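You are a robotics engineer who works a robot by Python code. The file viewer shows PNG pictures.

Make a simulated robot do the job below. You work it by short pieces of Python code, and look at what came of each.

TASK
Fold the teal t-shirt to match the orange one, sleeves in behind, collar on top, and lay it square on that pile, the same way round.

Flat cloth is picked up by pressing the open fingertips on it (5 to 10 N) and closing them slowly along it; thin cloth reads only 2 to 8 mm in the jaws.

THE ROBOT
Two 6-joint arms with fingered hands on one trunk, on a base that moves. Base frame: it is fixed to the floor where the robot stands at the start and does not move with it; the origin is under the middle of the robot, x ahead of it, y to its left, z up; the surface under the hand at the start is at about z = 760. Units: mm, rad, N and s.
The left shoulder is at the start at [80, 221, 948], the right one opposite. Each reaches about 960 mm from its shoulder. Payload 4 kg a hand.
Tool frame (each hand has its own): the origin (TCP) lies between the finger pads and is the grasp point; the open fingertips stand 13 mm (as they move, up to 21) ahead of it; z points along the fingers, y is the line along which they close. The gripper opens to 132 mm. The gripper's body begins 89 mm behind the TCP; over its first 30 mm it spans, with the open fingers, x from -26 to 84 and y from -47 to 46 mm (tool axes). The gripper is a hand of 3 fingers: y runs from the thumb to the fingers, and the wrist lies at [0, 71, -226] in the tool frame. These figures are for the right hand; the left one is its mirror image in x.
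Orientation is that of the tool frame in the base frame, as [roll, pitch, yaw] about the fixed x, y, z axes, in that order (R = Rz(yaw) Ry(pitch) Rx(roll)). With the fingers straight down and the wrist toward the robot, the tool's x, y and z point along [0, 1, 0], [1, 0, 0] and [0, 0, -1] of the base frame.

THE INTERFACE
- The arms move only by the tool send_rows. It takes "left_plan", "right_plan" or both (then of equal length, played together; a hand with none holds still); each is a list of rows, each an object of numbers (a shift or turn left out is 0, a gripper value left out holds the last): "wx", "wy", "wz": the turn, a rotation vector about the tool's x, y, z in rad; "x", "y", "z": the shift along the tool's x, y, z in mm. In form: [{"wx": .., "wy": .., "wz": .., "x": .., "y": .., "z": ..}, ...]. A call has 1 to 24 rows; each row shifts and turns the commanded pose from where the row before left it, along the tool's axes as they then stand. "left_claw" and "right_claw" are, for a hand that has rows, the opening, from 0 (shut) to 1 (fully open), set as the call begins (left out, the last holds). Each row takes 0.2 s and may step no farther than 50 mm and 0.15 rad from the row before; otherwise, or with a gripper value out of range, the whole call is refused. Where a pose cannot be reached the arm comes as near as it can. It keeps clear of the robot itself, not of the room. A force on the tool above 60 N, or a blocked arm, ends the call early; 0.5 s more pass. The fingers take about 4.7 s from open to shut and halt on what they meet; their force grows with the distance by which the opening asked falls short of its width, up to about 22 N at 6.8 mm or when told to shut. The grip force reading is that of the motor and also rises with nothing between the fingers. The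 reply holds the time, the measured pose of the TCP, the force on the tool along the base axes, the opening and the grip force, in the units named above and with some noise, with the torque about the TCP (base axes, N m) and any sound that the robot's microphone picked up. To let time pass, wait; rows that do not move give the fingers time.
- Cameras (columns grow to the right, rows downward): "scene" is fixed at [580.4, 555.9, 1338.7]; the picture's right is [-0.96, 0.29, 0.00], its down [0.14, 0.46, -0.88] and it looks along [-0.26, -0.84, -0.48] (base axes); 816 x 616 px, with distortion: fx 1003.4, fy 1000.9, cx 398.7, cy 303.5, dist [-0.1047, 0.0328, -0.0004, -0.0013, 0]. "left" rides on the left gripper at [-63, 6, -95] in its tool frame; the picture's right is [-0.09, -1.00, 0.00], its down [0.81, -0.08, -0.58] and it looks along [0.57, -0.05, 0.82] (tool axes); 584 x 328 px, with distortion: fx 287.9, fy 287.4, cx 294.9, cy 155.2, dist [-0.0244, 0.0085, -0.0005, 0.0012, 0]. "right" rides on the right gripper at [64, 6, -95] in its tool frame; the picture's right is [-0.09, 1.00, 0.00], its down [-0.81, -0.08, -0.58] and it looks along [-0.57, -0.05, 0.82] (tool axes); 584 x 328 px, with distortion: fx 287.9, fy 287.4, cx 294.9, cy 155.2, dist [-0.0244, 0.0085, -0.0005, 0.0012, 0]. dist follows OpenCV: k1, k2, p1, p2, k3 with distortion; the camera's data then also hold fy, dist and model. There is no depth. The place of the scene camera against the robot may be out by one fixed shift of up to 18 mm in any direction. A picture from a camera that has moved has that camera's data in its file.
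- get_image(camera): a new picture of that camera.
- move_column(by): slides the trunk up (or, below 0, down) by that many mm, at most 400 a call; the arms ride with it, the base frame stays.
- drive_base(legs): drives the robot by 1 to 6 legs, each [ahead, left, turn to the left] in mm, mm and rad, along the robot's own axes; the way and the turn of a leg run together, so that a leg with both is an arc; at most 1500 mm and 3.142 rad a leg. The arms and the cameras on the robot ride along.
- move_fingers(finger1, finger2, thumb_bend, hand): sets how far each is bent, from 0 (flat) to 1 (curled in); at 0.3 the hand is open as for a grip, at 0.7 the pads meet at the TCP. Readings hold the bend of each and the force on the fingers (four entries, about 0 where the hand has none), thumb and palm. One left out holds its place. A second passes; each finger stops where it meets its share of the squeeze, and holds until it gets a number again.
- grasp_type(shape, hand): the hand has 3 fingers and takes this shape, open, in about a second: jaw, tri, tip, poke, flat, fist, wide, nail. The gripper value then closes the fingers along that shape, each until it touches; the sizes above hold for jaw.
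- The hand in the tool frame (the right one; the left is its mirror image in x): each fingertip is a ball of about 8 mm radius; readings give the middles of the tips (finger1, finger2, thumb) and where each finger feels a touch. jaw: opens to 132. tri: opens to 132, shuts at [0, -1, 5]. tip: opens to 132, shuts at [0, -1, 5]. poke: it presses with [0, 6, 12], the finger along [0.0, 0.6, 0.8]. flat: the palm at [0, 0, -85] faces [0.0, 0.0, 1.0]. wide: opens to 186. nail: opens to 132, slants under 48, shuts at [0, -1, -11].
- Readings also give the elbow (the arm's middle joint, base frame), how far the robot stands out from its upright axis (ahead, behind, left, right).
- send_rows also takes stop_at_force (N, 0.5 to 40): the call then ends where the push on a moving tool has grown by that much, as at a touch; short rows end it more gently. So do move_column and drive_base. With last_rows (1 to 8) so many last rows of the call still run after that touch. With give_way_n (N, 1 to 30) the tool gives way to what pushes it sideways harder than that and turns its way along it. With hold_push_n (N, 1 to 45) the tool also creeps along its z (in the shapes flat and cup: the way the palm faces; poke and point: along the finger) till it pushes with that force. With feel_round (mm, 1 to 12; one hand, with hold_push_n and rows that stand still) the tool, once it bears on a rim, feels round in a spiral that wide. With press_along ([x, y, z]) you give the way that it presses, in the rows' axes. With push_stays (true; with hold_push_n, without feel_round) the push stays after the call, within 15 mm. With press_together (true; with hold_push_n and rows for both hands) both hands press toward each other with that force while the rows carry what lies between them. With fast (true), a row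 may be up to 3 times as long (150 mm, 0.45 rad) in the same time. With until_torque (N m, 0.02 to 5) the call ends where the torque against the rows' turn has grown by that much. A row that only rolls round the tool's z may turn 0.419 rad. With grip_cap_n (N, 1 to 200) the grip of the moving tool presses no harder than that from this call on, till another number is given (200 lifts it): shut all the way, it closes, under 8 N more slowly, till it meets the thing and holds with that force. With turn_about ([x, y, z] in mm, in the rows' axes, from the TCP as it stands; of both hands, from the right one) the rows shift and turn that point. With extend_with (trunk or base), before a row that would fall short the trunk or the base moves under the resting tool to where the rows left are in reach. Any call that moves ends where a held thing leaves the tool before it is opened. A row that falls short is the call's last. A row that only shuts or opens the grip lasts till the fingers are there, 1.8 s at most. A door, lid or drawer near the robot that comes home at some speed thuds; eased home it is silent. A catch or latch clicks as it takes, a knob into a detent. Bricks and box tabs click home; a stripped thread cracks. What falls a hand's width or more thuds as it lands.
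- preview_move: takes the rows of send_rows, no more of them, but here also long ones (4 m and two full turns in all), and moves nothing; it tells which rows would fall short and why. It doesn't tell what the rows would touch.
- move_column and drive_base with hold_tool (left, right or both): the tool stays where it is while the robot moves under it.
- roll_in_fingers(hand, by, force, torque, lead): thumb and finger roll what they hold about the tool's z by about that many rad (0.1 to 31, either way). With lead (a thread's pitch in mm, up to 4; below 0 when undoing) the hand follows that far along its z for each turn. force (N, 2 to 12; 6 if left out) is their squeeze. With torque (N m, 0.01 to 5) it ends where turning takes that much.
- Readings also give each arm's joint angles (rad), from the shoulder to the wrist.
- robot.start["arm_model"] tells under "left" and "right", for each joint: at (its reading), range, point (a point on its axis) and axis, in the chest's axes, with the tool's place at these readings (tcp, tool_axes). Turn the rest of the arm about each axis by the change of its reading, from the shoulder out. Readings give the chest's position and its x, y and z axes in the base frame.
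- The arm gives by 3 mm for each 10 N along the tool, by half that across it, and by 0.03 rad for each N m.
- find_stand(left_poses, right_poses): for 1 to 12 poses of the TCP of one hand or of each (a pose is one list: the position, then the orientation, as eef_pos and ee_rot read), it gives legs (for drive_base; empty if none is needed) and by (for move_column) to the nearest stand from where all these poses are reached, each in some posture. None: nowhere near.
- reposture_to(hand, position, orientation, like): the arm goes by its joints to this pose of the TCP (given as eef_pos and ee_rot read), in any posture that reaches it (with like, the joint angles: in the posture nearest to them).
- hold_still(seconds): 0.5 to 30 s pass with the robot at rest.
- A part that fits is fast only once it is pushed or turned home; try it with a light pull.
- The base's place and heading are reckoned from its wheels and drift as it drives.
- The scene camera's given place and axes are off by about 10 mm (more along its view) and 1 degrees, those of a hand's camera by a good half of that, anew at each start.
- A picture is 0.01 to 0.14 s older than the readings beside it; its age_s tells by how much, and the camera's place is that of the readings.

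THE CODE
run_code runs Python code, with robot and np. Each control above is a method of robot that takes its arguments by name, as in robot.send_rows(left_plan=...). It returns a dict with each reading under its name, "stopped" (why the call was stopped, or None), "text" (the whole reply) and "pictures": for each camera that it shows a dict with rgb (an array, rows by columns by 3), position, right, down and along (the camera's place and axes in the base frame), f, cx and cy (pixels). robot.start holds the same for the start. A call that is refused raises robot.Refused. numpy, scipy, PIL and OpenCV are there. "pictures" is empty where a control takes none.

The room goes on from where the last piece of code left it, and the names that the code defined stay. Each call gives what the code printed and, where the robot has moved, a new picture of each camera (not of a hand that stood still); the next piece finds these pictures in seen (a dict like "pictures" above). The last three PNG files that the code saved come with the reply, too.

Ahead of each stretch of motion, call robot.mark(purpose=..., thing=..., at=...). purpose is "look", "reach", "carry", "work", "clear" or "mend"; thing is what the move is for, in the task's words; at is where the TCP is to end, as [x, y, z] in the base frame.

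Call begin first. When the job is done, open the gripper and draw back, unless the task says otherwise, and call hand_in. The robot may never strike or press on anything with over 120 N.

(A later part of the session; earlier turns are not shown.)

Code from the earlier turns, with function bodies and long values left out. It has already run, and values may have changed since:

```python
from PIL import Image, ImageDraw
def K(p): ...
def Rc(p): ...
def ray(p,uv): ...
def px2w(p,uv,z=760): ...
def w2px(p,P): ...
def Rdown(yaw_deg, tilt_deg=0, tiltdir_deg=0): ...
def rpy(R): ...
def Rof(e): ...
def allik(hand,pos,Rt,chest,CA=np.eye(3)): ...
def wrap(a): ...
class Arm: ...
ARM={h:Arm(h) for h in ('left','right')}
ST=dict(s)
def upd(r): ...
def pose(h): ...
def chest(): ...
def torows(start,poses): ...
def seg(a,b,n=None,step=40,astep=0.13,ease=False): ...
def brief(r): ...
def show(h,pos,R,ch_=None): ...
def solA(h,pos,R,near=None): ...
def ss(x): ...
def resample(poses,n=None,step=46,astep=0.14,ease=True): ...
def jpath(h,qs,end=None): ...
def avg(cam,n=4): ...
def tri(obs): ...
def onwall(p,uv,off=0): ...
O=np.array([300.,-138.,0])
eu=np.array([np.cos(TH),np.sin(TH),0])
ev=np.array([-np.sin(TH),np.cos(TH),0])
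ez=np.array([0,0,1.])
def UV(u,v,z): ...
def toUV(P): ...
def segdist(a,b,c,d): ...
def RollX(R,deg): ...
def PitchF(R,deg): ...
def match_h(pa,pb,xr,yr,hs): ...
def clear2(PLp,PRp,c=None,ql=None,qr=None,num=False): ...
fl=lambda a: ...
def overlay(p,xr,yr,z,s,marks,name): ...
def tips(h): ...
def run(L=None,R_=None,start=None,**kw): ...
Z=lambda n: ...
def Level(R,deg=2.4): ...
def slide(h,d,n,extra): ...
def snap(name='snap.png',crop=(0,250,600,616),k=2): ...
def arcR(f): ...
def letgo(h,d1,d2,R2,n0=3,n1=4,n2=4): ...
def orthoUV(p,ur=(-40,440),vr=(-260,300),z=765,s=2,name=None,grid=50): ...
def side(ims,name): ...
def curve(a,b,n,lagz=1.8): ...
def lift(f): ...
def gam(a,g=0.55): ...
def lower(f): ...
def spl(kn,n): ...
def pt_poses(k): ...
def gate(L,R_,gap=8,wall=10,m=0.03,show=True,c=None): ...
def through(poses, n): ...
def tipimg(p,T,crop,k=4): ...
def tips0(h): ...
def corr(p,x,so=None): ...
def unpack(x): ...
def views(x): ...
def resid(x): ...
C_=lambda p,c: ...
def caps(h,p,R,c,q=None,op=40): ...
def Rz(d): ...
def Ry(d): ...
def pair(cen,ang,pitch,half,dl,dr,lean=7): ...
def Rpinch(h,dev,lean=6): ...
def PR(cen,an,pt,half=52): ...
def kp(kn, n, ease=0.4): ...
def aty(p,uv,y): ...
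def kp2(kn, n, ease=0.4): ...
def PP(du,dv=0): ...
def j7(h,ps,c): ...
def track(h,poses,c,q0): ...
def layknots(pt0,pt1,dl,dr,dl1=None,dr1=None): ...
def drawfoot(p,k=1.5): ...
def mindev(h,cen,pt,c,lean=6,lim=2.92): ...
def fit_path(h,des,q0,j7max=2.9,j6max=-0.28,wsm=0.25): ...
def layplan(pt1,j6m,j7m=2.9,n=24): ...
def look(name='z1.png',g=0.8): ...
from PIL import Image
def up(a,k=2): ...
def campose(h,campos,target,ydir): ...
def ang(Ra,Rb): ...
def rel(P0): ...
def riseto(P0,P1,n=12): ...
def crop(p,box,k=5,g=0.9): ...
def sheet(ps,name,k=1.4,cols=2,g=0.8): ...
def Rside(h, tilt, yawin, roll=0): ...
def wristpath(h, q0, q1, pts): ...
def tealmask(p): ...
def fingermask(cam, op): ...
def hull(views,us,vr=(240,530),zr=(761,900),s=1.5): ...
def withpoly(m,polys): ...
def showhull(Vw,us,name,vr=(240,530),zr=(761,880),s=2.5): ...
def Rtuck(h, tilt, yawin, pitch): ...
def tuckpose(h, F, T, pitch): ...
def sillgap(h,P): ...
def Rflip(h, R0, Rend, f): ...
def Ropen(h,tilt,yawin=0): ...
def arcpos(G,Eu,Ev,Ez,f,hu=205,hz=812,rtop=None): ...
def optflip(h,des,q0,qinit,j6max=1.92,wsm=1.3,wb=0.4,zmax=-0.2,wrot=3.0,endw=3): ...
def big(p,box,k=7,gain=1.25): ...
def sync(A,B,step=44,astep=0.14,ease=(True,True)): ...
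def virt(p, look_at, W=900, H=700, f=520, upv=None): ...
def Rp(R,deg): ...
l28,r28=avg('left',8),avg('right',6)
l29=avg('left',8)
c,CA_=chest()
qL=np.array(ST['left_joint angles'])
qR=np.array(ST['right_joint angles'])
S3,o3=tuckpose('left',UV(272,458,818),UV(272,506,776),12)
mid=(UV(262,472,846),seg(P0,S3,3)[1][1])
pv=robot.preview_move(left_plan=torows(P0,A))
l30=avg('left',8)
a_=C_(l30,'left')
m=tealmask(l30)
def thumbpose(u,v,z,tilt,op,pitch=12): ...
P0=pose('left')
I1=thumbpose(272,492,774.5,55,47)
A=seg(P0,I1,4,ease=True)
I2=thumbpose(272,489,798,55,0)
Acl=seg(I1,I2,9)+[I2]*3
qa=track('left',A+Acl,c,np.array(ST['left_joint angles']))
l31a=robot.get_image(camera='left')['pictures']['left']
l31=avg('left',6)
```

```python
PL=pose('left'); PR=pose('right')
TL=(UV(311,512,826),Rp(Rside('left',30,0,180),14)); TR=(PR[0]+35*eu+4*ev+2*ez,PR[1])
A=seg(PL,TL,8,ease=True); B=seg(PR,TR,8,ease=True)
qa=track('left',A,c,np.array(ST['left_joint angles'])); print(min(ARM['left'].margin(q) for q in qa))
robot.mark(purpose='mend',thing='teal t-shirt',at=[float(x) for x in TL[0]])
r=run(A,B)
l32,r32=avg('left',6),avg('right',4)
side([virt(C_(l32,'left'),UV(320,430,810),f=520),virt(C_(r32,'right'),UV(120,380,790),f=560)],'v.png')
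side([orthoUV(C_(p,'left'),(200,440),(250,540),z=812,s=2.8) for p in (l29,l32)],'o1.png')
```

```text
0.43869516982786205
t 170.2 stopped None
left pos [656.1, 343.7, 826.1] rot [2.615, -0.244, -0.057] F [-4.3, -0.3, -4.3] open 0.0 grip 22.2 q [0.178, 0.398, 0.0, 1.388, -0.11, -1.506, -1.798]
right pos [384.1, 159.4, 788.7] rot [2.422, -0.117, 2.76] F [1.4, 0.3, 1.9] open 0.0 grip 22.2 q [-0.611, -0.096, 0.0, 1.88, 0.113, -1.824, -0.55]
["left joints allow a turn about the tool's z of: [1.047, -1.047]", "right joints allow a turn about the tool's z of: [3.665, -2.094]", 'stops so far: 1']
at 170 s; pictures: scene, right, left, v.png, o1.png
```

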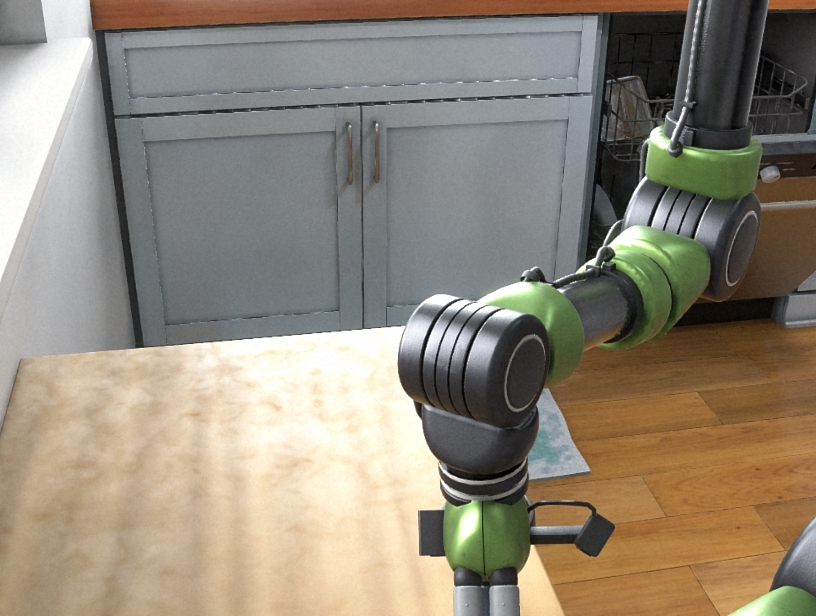

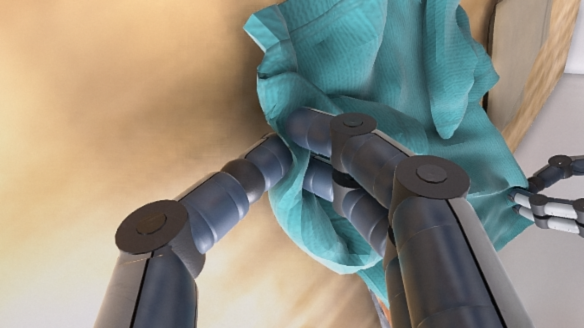

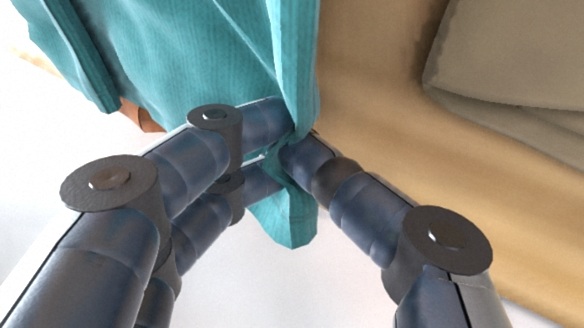

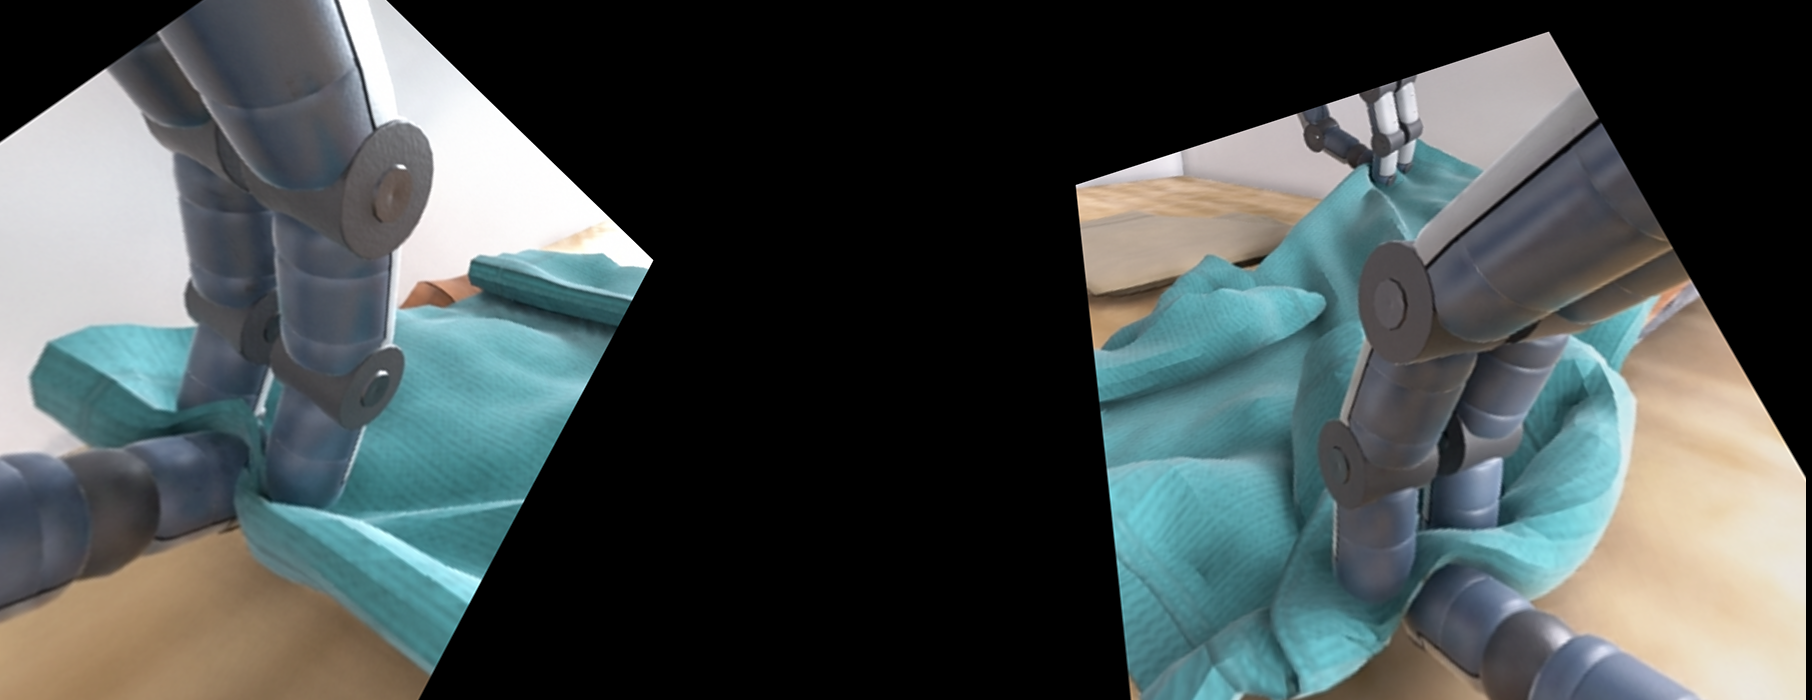

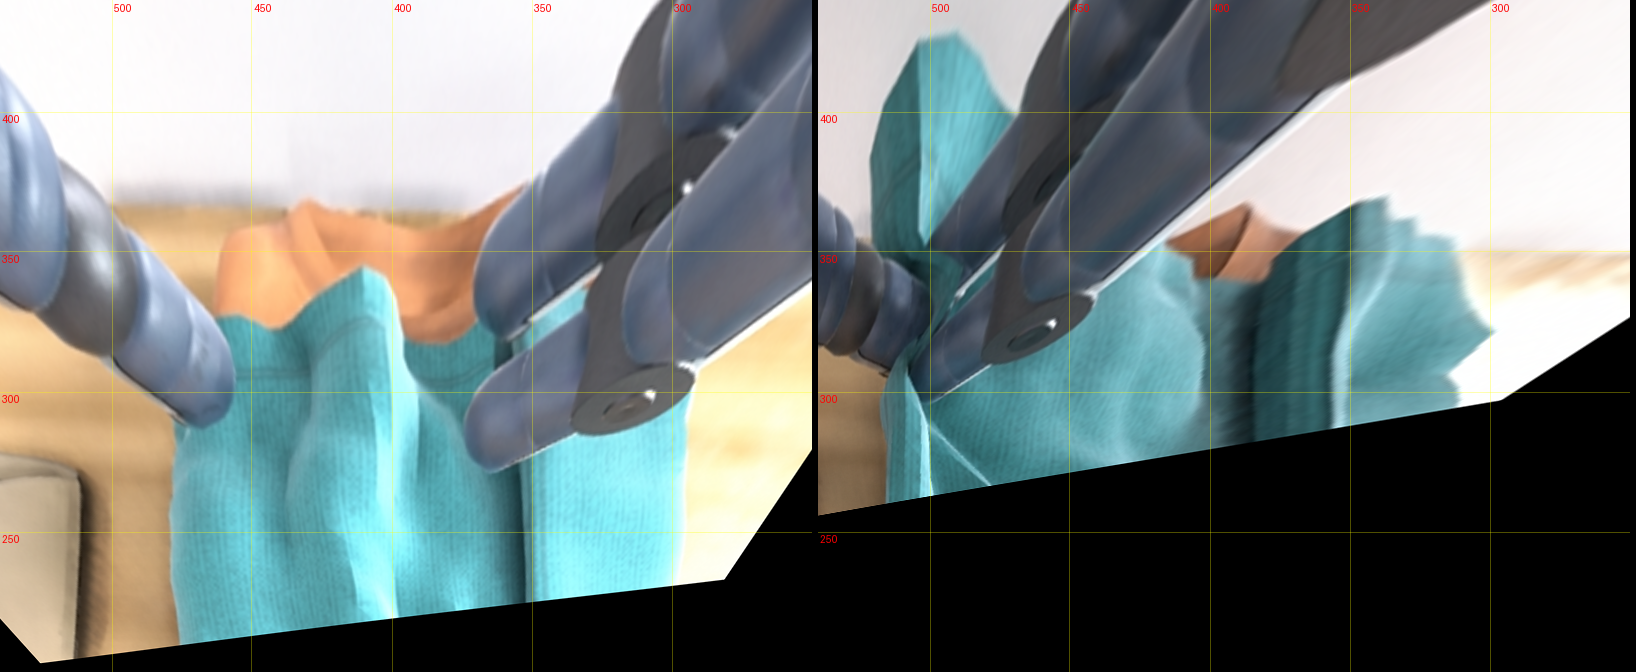

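```python
def crop2(p,box,k=8,g=0.9):
    return crop(p,box,k,g) if False else cropg(p,box,k,g)
def cropg(p,box,k=8,g=0.9,st=10):
    I=Image.fromarray(gam(p['rgb'],g)).crop(box); I=I.resize((I.width*k,I.height*k),Image.LANCZOS); d=ImageDraw.Draw(I,'RGBA')
    for x in range(int(np.ceil(box[0]/st))*st,box[2],st):
        d.line([((x-box[0]+.5)*k,0),((x-box[0]+.5)*k,I.height)],fill=(255,0,0,40)); d.text(((x-box[0])*k,2),str(x),fill=(255,0,0,255))
    for y in range(int(np.ceil(box[1]/st))*st,box[3],st):
        d.line([(0,(y-box[1]+.5)*k),(I.width,(y-box[1]+.5)*k)],fill=(255,0,0,40)); d.text((2,(y-box[1])*k),str(y),fill=(255,0,0,255))
    return I
side([cropg(l28,(160,180,250,250),6),cropg(l31,(130,40,220,130),6),cropg(l32,(10,20,170,140),5)],'zz.png')
```

```text
at 170 s; pictures: zz.png
```

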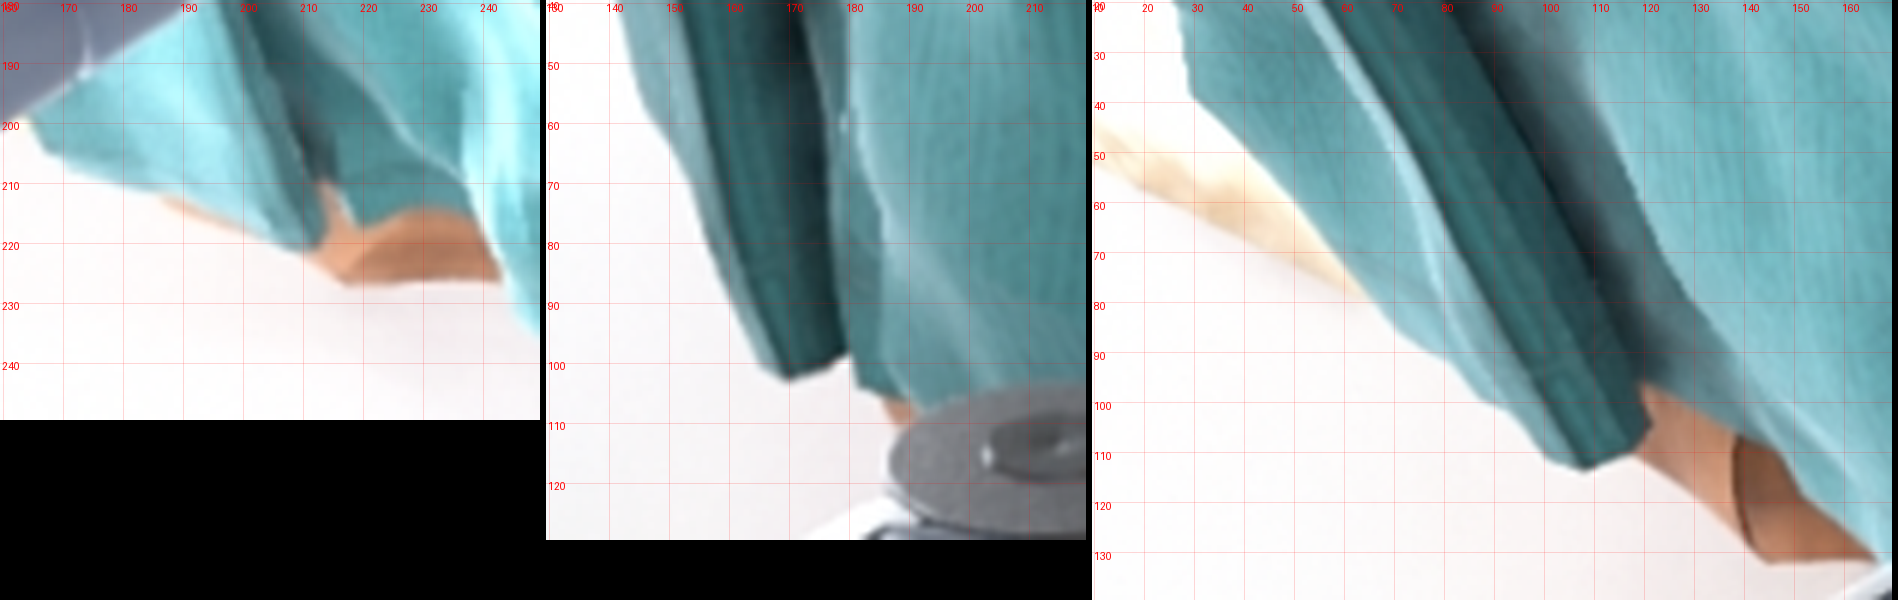

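```python
X,e=tri([(C_(l28,'left'),np.array([211,221.])),(C_(l31,'left'),np.array([170,103.]))]); print('before',toUV(X).round(),X[2].round(),e)
for dz in (-4,0,4): print('after',toUV(np.ravel(px2w(C_(l32,'left'),[(108,113)],X[2]+dz))).round())
X2,e=tri([(C_(l28,'left'),np.array([217,227.])),(C_(l32,'left'),np.array([144,132.]))]); print('orange collar tip',toUV(X2).round(),X2[2].round(),e)
print('hem on panel',[toUV(np.ravel(px2w(C_(l32,'left'),[q],803))).round() for q in [(120,96),(140,106)]])
print('hem on panel before',[toUV(np.ravel(px2w(C_(l28,'left'),[q],803))).round() for q in [(214,209),(228,214)]])
print('right fold',[toUV(np.ravel(px2w(C_(l32,'left'),[q],812))).round() for q in [(29,39),(27,20),(50,60)]])
```

```text
before [[330. 358.]] 820.0 [array([ 0.1, -0.7]), array([-0.8,  0.8])]
after [[359. 360.]]
after [[352. 371.]]
after [[344. 383.]]
orange collar tip [[404. 344.]] 794.0 [array([ 0.3, -0.6]), array([-0.7,  0.8])]
hem on panel [array([[353., 361.]]), array([[354., 381.]])]
hem on panel before [array([[333., 354.]]), array([[336., 372.]])]
right fold [array([[322., 298.]]), array([[305., 317.]]), array([[335., 309.]])]
at 170 s; pictures: none, as the robot has not moved
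```

```python
PL=pose('left'); PR=pose('right'); c,CA_=chest()
RL_=lambda t:Rp(Rside('left',t,0,180),14)
kn=[PL,(UV(319,490,850),RL_(20)),(UV(324,456,856),RL_(6)),(UV(324,430,843),RL_(-5)),(UV(323,417,825),RL_(-10))]
A=through(kn,12); TR=(PR[0]+9*eu+2*ev,PR[1]); B=seg(PR,TR,6)+[TR]*6
qa=track('left',A,c,np.array(ST['left_joint angles'])); qb=track('right',B,c,np.array(ST['right_joint angles']))
print(clear2(A[-1],B[-1],c,qa[-1],qb[-1]))
pv=robot.preview_move(left_plan=torows(PL,A),right_plan=torows(PR,B)); print(pv['text'])
assert 'every row is in reach' in pv['text'] and clear2(A[-1],B[-1],c,qa[-1],qb[-1],num=True)[0]>20
robot.mark(purpose='work',thing='left edge of the teal t-shirt',at=[float(x) for x in A[-1][0]])
r=run(A,B)
l33,r33=avg('left',6),avg('right',4)
side([virt(C_(l33,'left'),UV(320,420,810),f=520),virt(C_(r33,'right'),UV(160,420,800),f=640)],'v.png')
orthoUV(C_(l33,'left'),(200,440),(250,540),z=812,s=2.8,name='o1.png')
```

```text
gap 35 elb/wr mL 0.32 mR 0.18 wall 76 274
every row is in reach
left fingertips at the last pose, as now bent (base frame): [[650.0, 245.0, 814.0], [673.0, 245.0, 822.0], [661.0, 255.0, 821.0]]
right fingertips at the last pose, as now bent (base frame): [[385.0, 172.0, 789.0], [407.0, 164.0, 787.0], [391.0, 158.0, 780.0]]
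t 173.1 stopped None
left pos [660.5, 247.8, 824.9] rot [-2.962, -0.241, -0.059] F [-6.2, -1.6, -2.5] open 0.0 grip 22.0 q [-0.311, 0.445, 0.0, 1.251, -0.909, -1.689, -1.326]
right pos [392.7, 160.0, 788.5] rot [2.422, -0.117, 2.759] F [0.3, -0.6, 1.5] open 0.0 grip 21.1 q [-0.599, -0.077, 0.0, 1.859, 0.113, -1.824, -0.56]
["left joints allow a turn about the tool's z of: [1.571, -0.698]", "right joints allow a turn about the tool's z of: [3.665, -2.094]", 'stops so far: 1']
at 173 s; pictures: scene, right, left, v.png, o1.png
```

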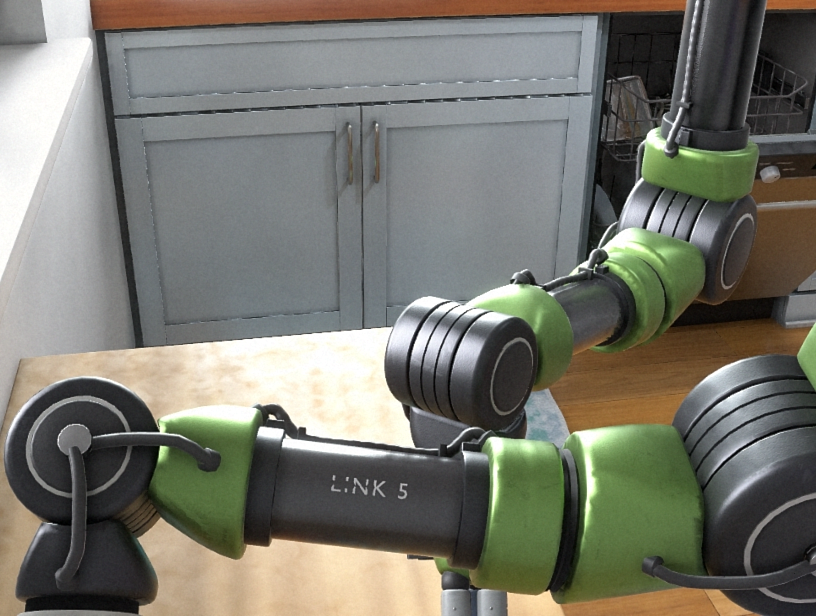

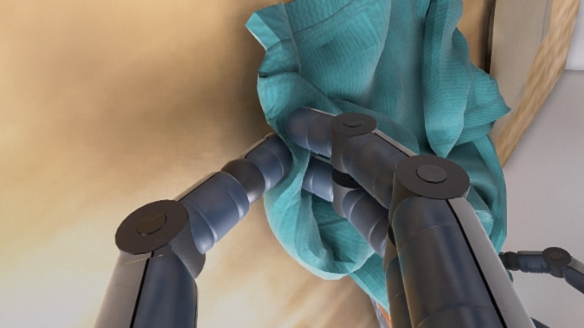

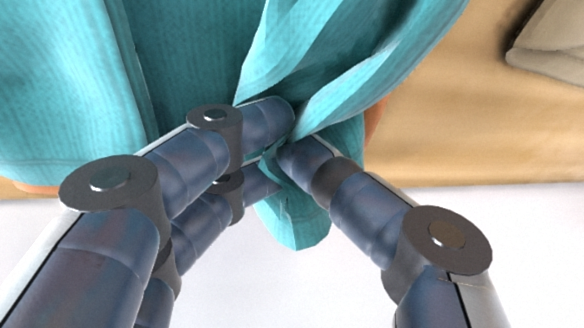

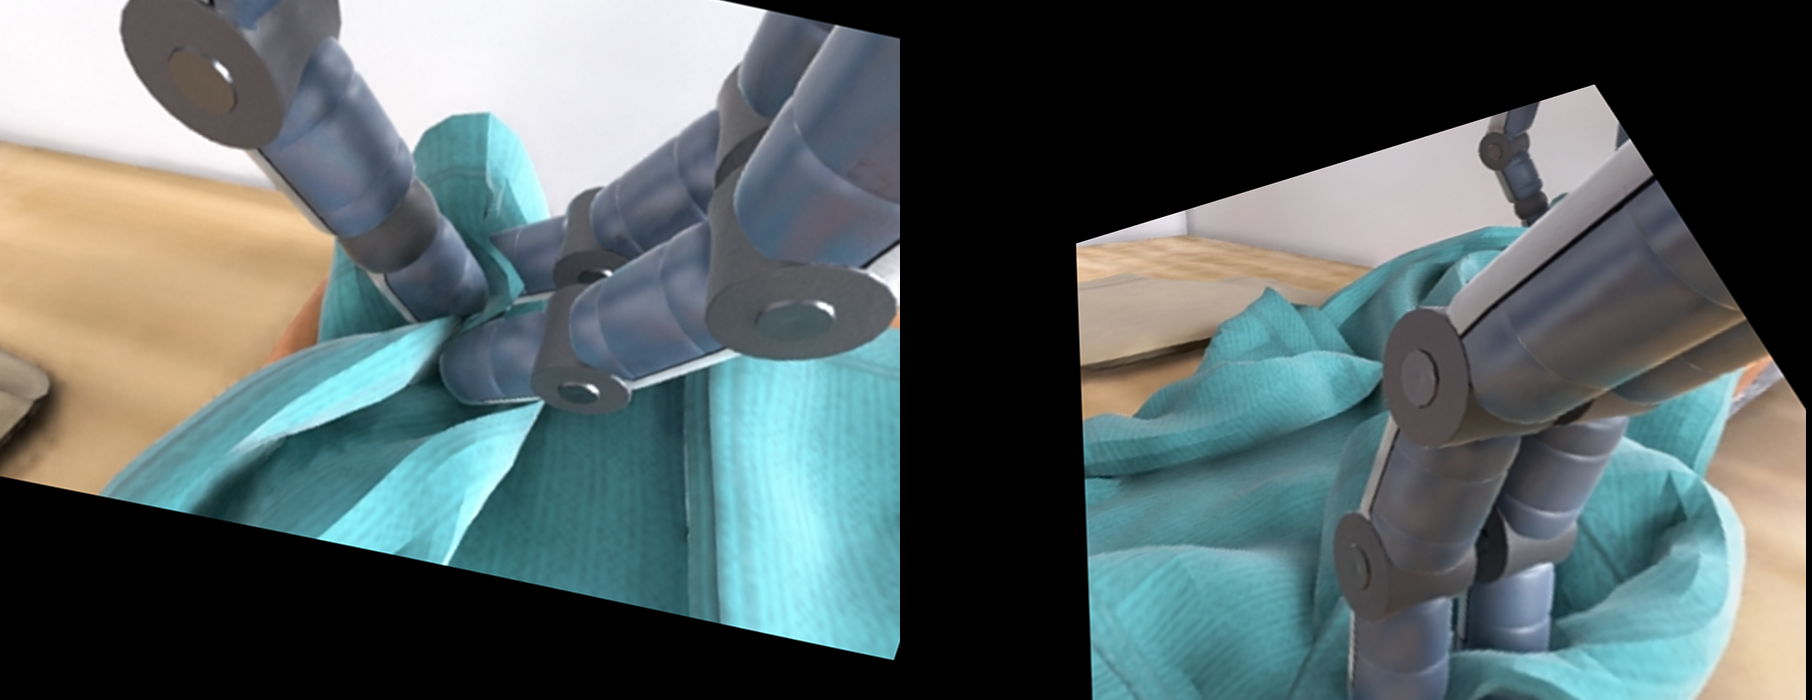

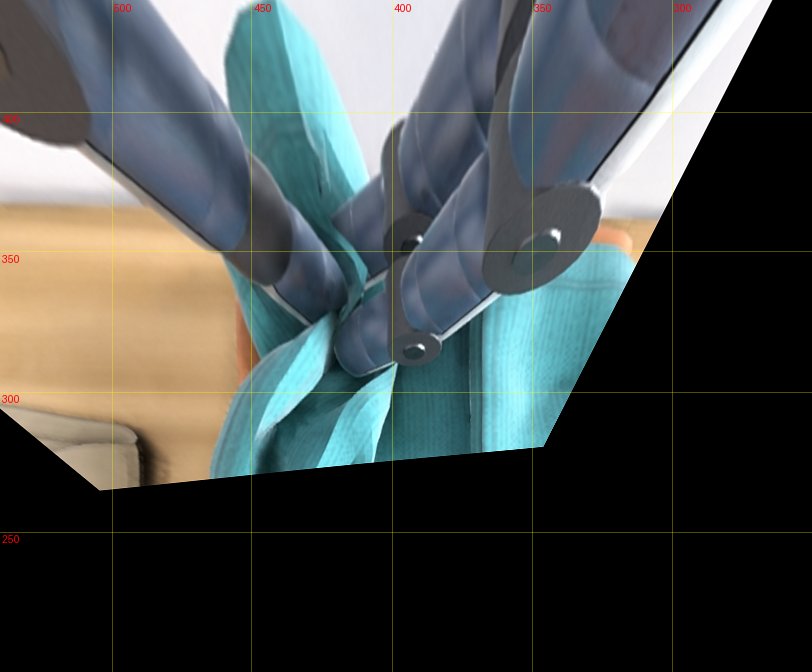

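```python
PL=pose('left'); PR=pose('right'); qR=np.array(ST['right_joint angles'])
A=through([PL,(UV(323,406,831),RL_(-12)),(UV(322,395,828),RL_(-13))],5)
qa=track('left',A,c,np.array(ST['left_joint angles'])); print(clear2(A[-1],PR,c,qa[-1],qR))
assert clear2(A[-1],PR,c,qa[-1],qR,num=True)[0]>15
robot.mark(purpose='work',thing='left edge of the teal t-shirt',at=[float(x) for x in A[-1][0]])
r=run(A,None)
l34,r34=avg('left',6),avg('right',4)
side([virt(C_(l34,'left'),UV(320,410,810),f=520),virt(C_(r34,'right'),UV(160,420,800),f=640)],'v.png')
orthoUV(C_(l34,'left'),(200,440),(250,540),z=812,s=2.8,name='o1.png')
```

```text
gap 16 elb/wr mL 0.27 mR 0.18 wall 63 275
t 175.5 stopped None
left pos [655.5, 227.3, 827.8] rot [-2.918, -0.25, -0.056] F [-6.0, -1.7, -3.2] open 0.0 grip 22.0 q [-0.365, 0.459, 0.0, 1.222, -0.955, -1.731, -1.279]
right pos [392.7, 160.0, 788.5] rot [2.422, -0.117, 2.759] F [0.2, -0.3, 1.4] open 0.0 grip 22.2 q [-0.599, -0.077, 0.0, 1.859, 0.113, -1.824, -0.56]
["left joints allow a turn about the tool's z of: [1.571, -0.524]", 'stops so far: 1']
at 175 s; pictures: scene, left, v.png, o1.png
```

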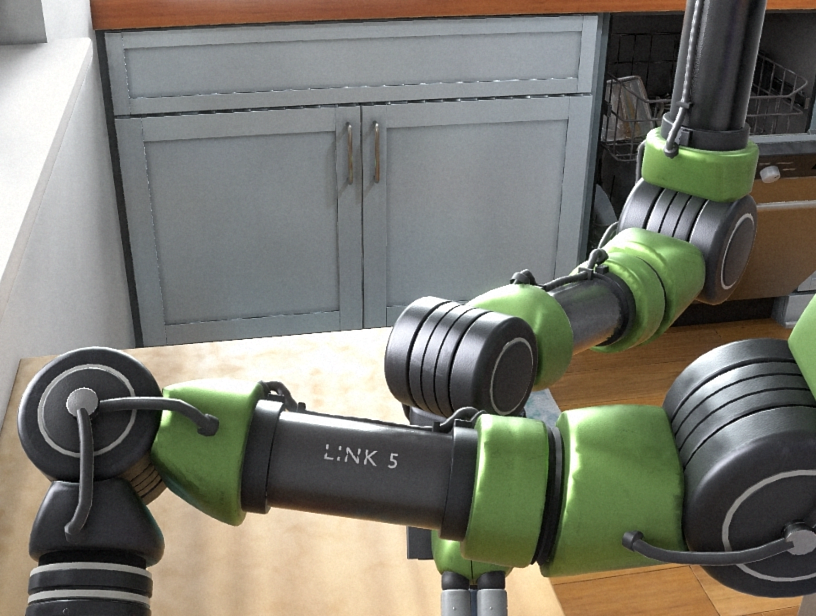

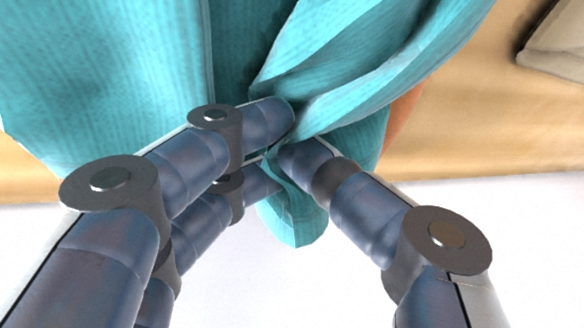

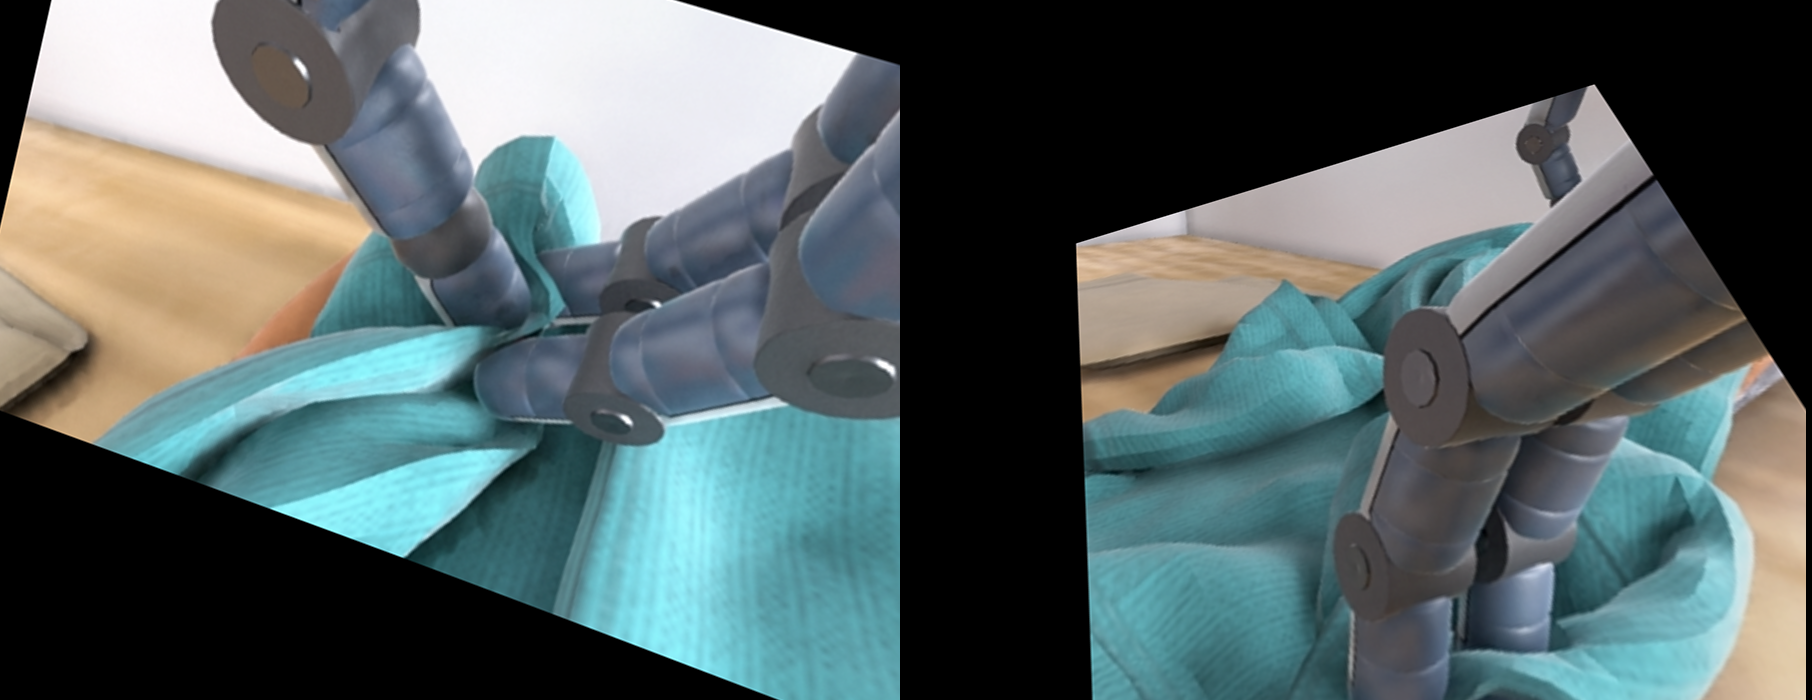

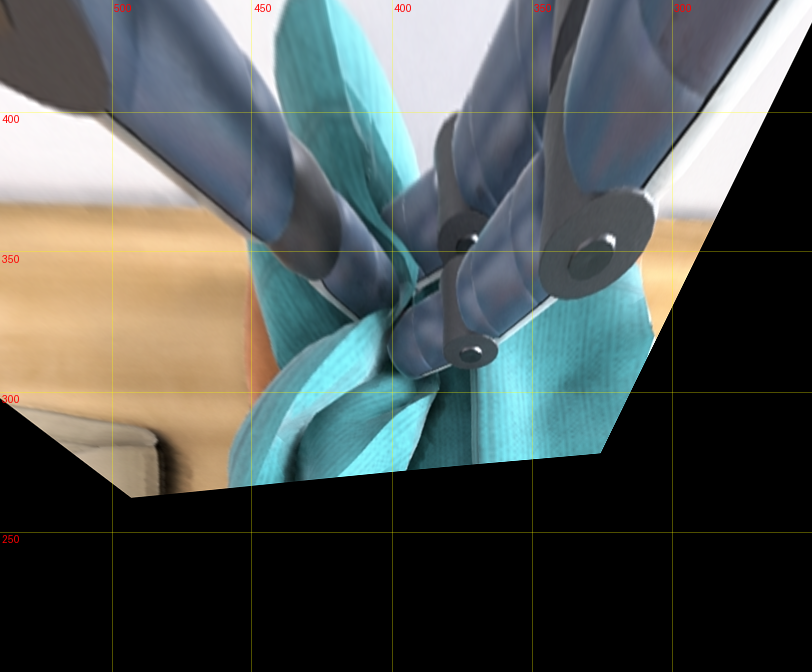

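```python
PL=pose('left'); PR=pose('right'); qR=np.array(ST['right_joint angles'])
k=[PL,(UV(322,391,828),RL_(-7)),(UV(321,387,832),RL_(0)),(UV(315,388,850),RL_(5))]
H3=(UV(100,478,880),RL_(16))
A=through(k,6)+through([k[-1],(UV(280,405,885),RL_(9)),(UV(185,450,892),RL_(13)),H3],10)
qa=track('left',A,c,np.array(ST['left_joint angles']))
print(min(ARM['left'].margin(q) for q in qa),min(clear2(a,PR,c,q,qR,num=True)[0] for a,q in zip(A,qa)))
pv=robot.preview_move(left_plan=torows(PL,A)); print(pv['text'])
assert 'every row is in reach' in pv['text']
robot.mark(purpose='reach',thing='left sleeve of the teal t-shirt',at=[float(x) for x in H3[0]])
r=run(A,None,left_claw=0.36)
l35,r35=avg('left',8),avg('right',6)
side([virt(C_(l35,'left'),UV(200,420,800),f=680),virt(C_(r35,'right'),UV(140,420,790),f=640)],'v.png')
orthoUV(C_(l35,'left'),(30,420),(240,560),z=800,s=2.6,name='o1.png')
```

```text
0.16400845508506645 22.264538437246784
every row is in reach
left fingertips at the last pose, as now bent (base frame): [[432.0, 322.0, 873.0], [455.0, 322.0, 880.0], [445.0, 333.0, 876.0]]
t 179.1 stopped None
left pos [443.3, 328.6, 881.4] rot [2.861, -0.24, -0.055] F [-3.4, -0.8, -3.7] open 47.4 grip 0.1 q [0.07, -0.14, 0.0, 2.244, -0.394, -1.794, -1.796]
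right pos [392.5, 160.4, 788.6] rot [2.422, -0.117, 2.759] F [0.3, -0.5, 1.5] open 0.0 grip 21.6 q [-0.597, -0.075, 0.0, 1.855, 0.113, -1.824, -0.562]
["left joints allow a turn about the tool's z of: [1.047, -0.175]", 'stops so far: 1']
at 179 s; pictures: scene, left, v.png, o1.png
```

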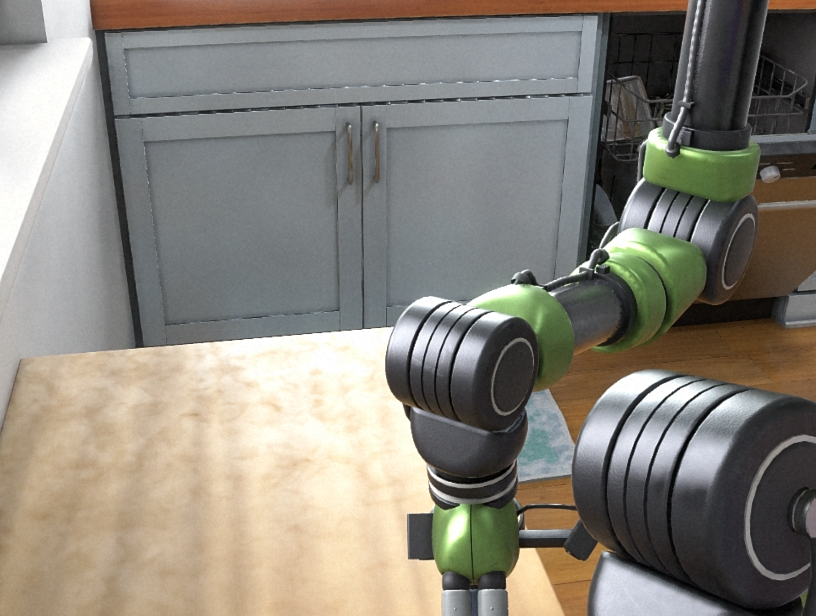

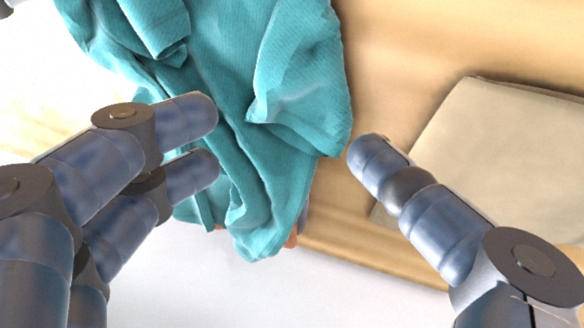

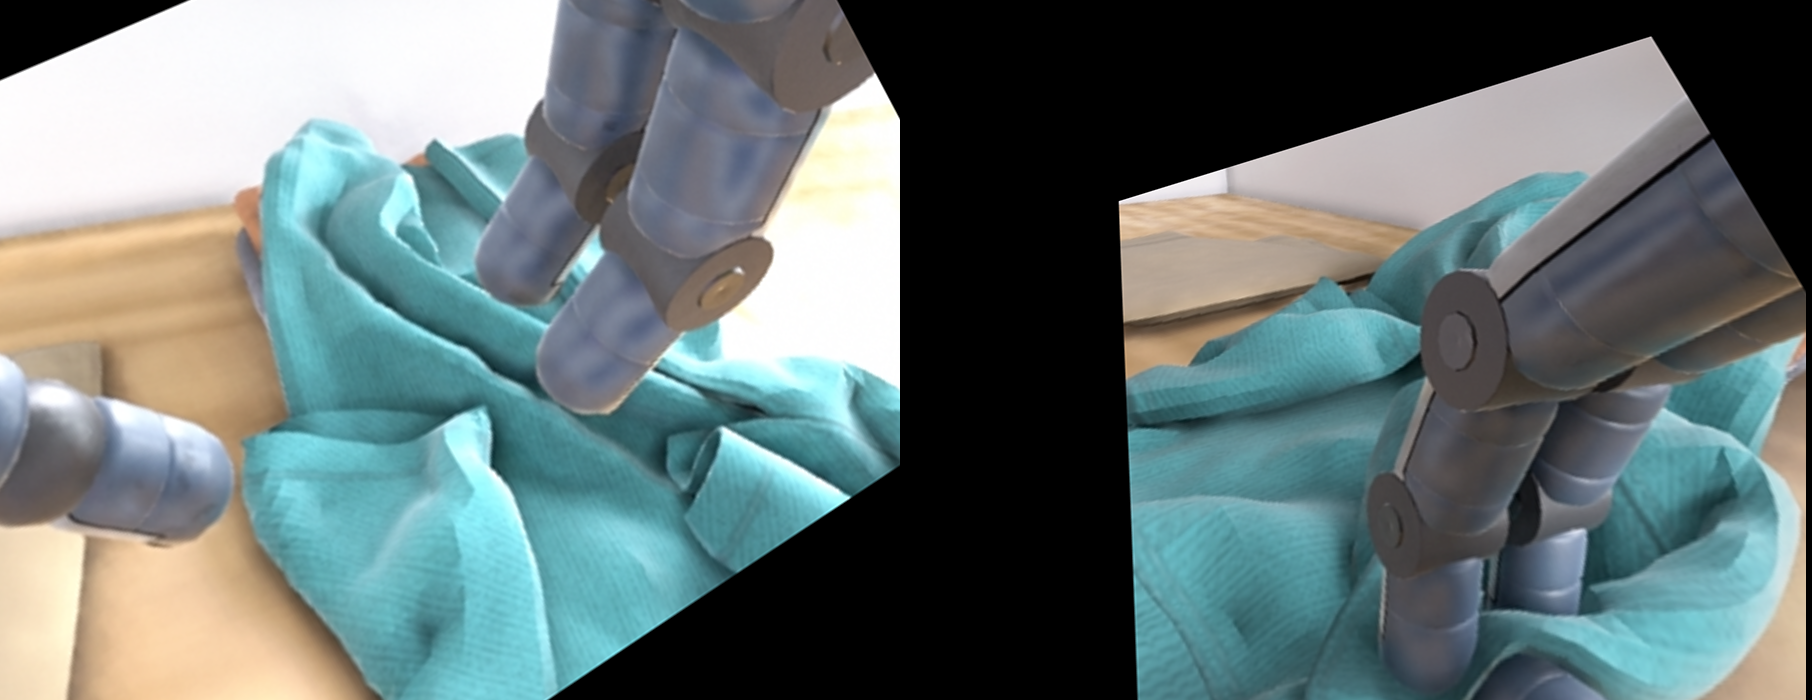

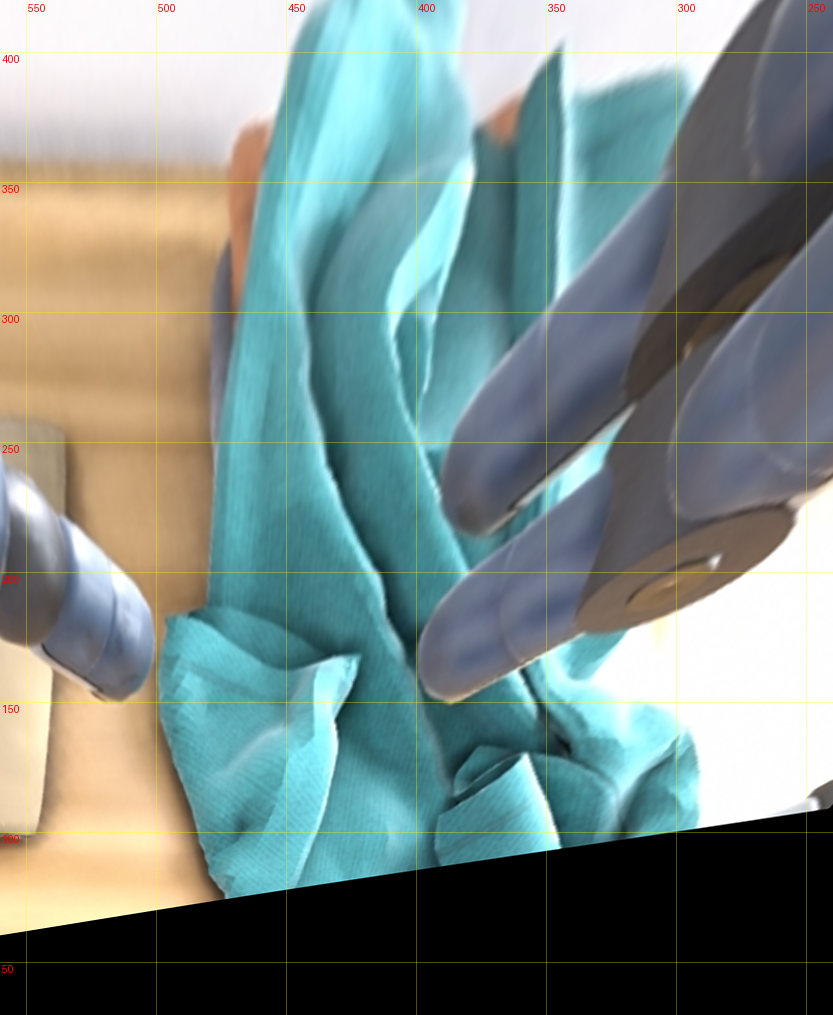

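```python
side([cropg(l35,(225,0,365,175),6,g=1.1),cropg(r35,(400,0,530,175),6)],'zz.png')
```

```text
at 179 s; pictures: zz.png
```

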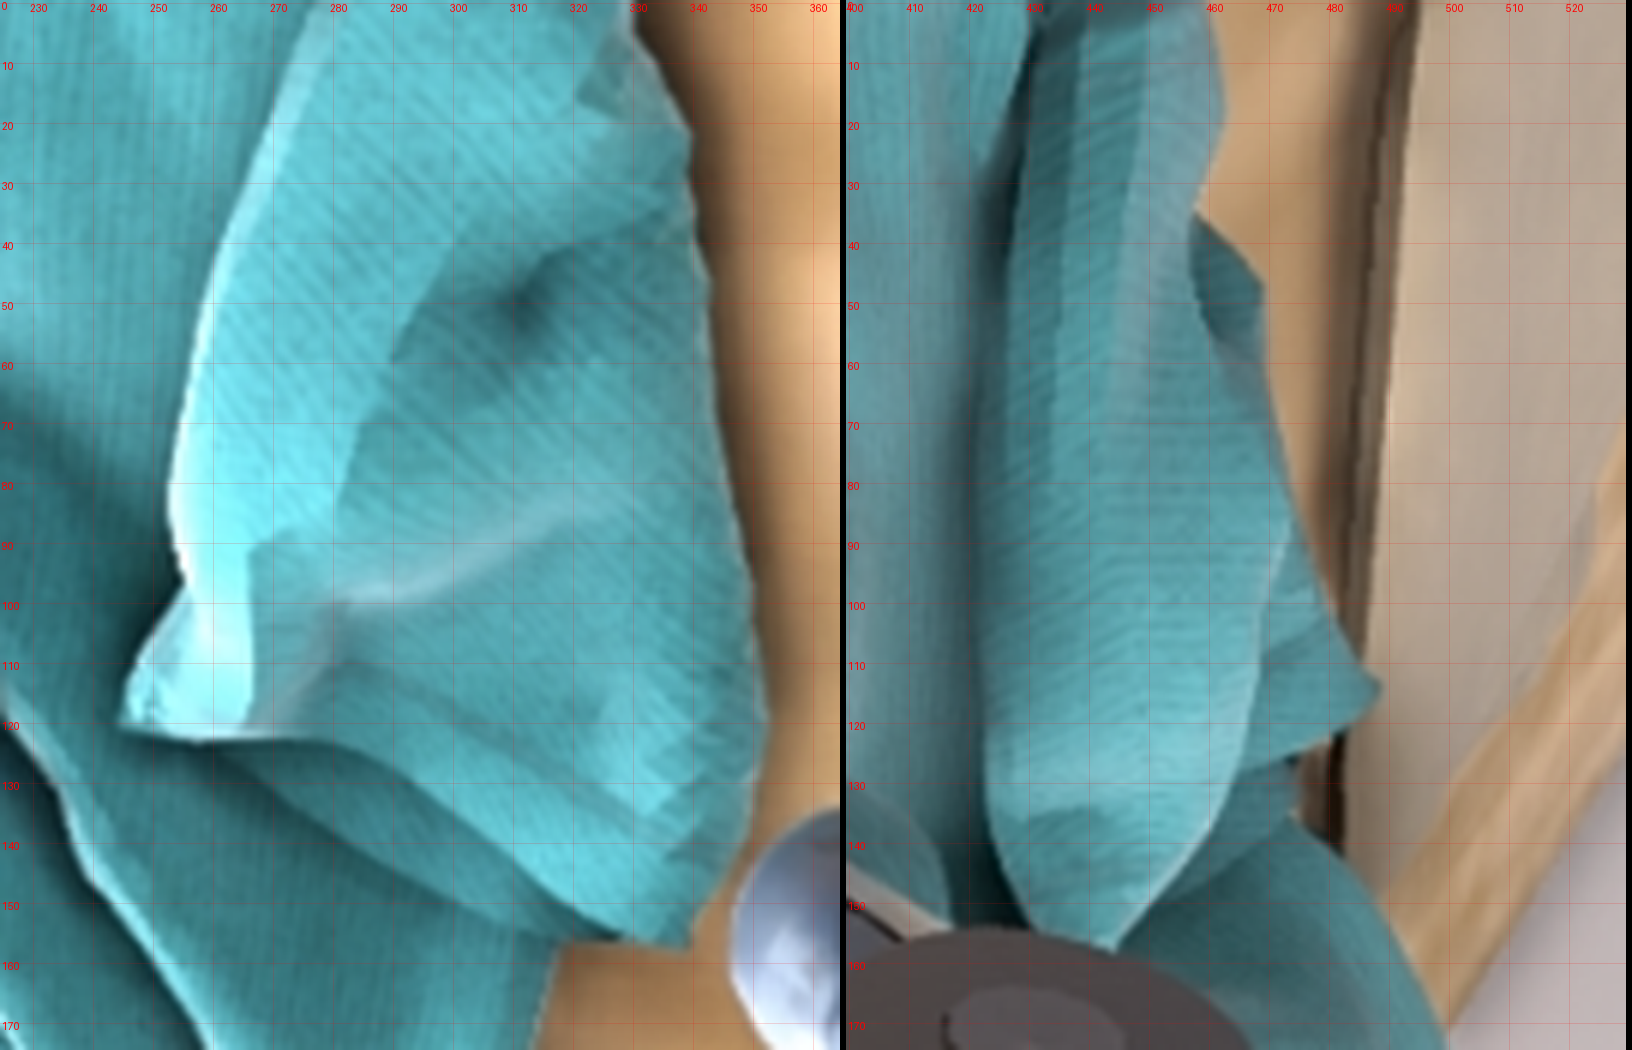

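```python
a_,b_=C_(l35,'left'),C_(r35,'right')
for nm,pa_,pb_ in [('corner',(338,157),(488,114)),('tip',(245,120),(442,158)),('dent',(311,51),(461,55)),('fold near',(339,22),(468,47))]:
    X,e=tri([(a_,np.array(pa_,float)),(b_,np.array(pb_,float))]); print(nm,toUV(X).round(),X[2].round(),e)
for z in (775,790): print(z,[np.ravel(toUV(np.ravel(px2w(a_,[q],z)))).round() for q in [(329,0),(339,22),(343,60),(350,100),(352,120),(338,157)]])
print(toUV(np.array(a_['position'])),a_['position'])
```

```text
corner [[189. 495.]] 793.0 [array([0., 0.]), array([-0.,  0.])]
tip [[175. 418.]] 791.0 [array([ 0.9, -1.4]), array([1. , 1.4])]
dent [[111. 464.]] 785.0 [array([-0.3,  0.7]), array([-0.3, -0.5])]
fold near [[101. 474.]] 783.0 [array([-8.8, 15.8]), array([ -4. , -12.9])]
775 [array([ 84., 469.]), array([ 95., 477.]), array([118., 483.]), array([148., 494.]), array([165., 499.]), array([210., 495.])]
790 [array([ 78., 471.]), array([ 88., 478.]), array([110., 484.]), array([137., 494.]), array([153., 498.]), array([193., 495.])]
[[ 20.77 496.19]] [365.66 354.27 945.75]
at 179 s; pictures: none, as the robot has not moved
```

```python
P0=pose('left'); PR=pose('right'); qR=np.array(ST['right_joint angles']); c,CA_=chest()
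Sa=thumbpose(172,514,792,38,47); Sb=thumbpose(176,510,775.5,43,47); Sc=thumbpose(177,495,774,48,47)
A=through([P0,(UV(150,492,845),seg(P0,Sa,3)[1][1]),Sa,Sb,Sc],12)
Sd=thumbpose(177,489,790,48,0); Acl=seg(Sc,Sd,9)+[Sd]*3
qa=track('left',A+Acl,c,np.array(ST['left_joint angles'])); print(min(ARM['left'].margin(q) for q in qa))
for a in A[5:]:
    f_=a[0]+a[1]@np.array([0,32,5]); t_=a[0]+a[1]@np.array([0,-32,5]); k_=a[0]+a[1]@np.array([0,-48,-38])
    print('F',toUV(f_).round(),f_[2].round(),'T',toUV(t_).round(),t_[2].round(),'K',toUV(k_).round(),k_[2].round())
robot.mark(purpose='reach',thing='left sleeve of the teal t-shirt',at=[float(x) for x in Sd[0]])
r=run(A,None)
l36a=avg('left',4); r36a=avg('right',3)
side([virt(C_(l36a,'left'),Sd[0],f=620),virt(C_(r36a,'right'),UV(170,470,790),f=1100)],'v.png')
```

```text
0.22728700121189305
F [[172. 464.]] 831.0 T [[172. 514.]] 792.0 K [[163. 553.]] 815.0
F [[174. 464.]] 826.0 T [[174. 513.]] 785.0 K [[165. 552.]] 807.0
F [[175. 464.]] 821.0 T [[175. 512.]] 778.0 K [[166. 551.]] 799.0
F [[176. 463.]] 819.0 T [[176. 510.]] 776.0 K [[167. 550.]] 795.0
F [[176. 461.]] 820.0 T [[176. 507.]] 775.0 K [[167. 548.]] 794.0
F [[177. 457.]] 821.0 T [[177. 501.]] 774.0 K [[168. 543.]] 792.0
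F [[177. 452.]] 822.0 T [[177. 495.]] 774.0 K [[168. 537.]] 790.0
t 182.0 stopped None
left pos [518.2, 321.7, 800.6] rot [2.296, -0.141, 0.067] F [-1.7, 1.4, -3.9] open 47.4 grip 0.1 q [0.332, 0.093, 0.0, 1.663, 0.182, -1.656, -1.826]
right pos [393.0, 160.6, 788.3] rot [2.422, -0.117, 2.759] F [0.6, -0.7, 1.5] open 0.0 grip 22.1 q [-0.599, -0.075, 0.0, 1.855, 0.113, -1.824, -0.56]
["left joints allow a turn about the tool's z of: [1.047, -0.524]", 'stops so far: 1']
at 182 s; pictures: scene, left, v.png
```

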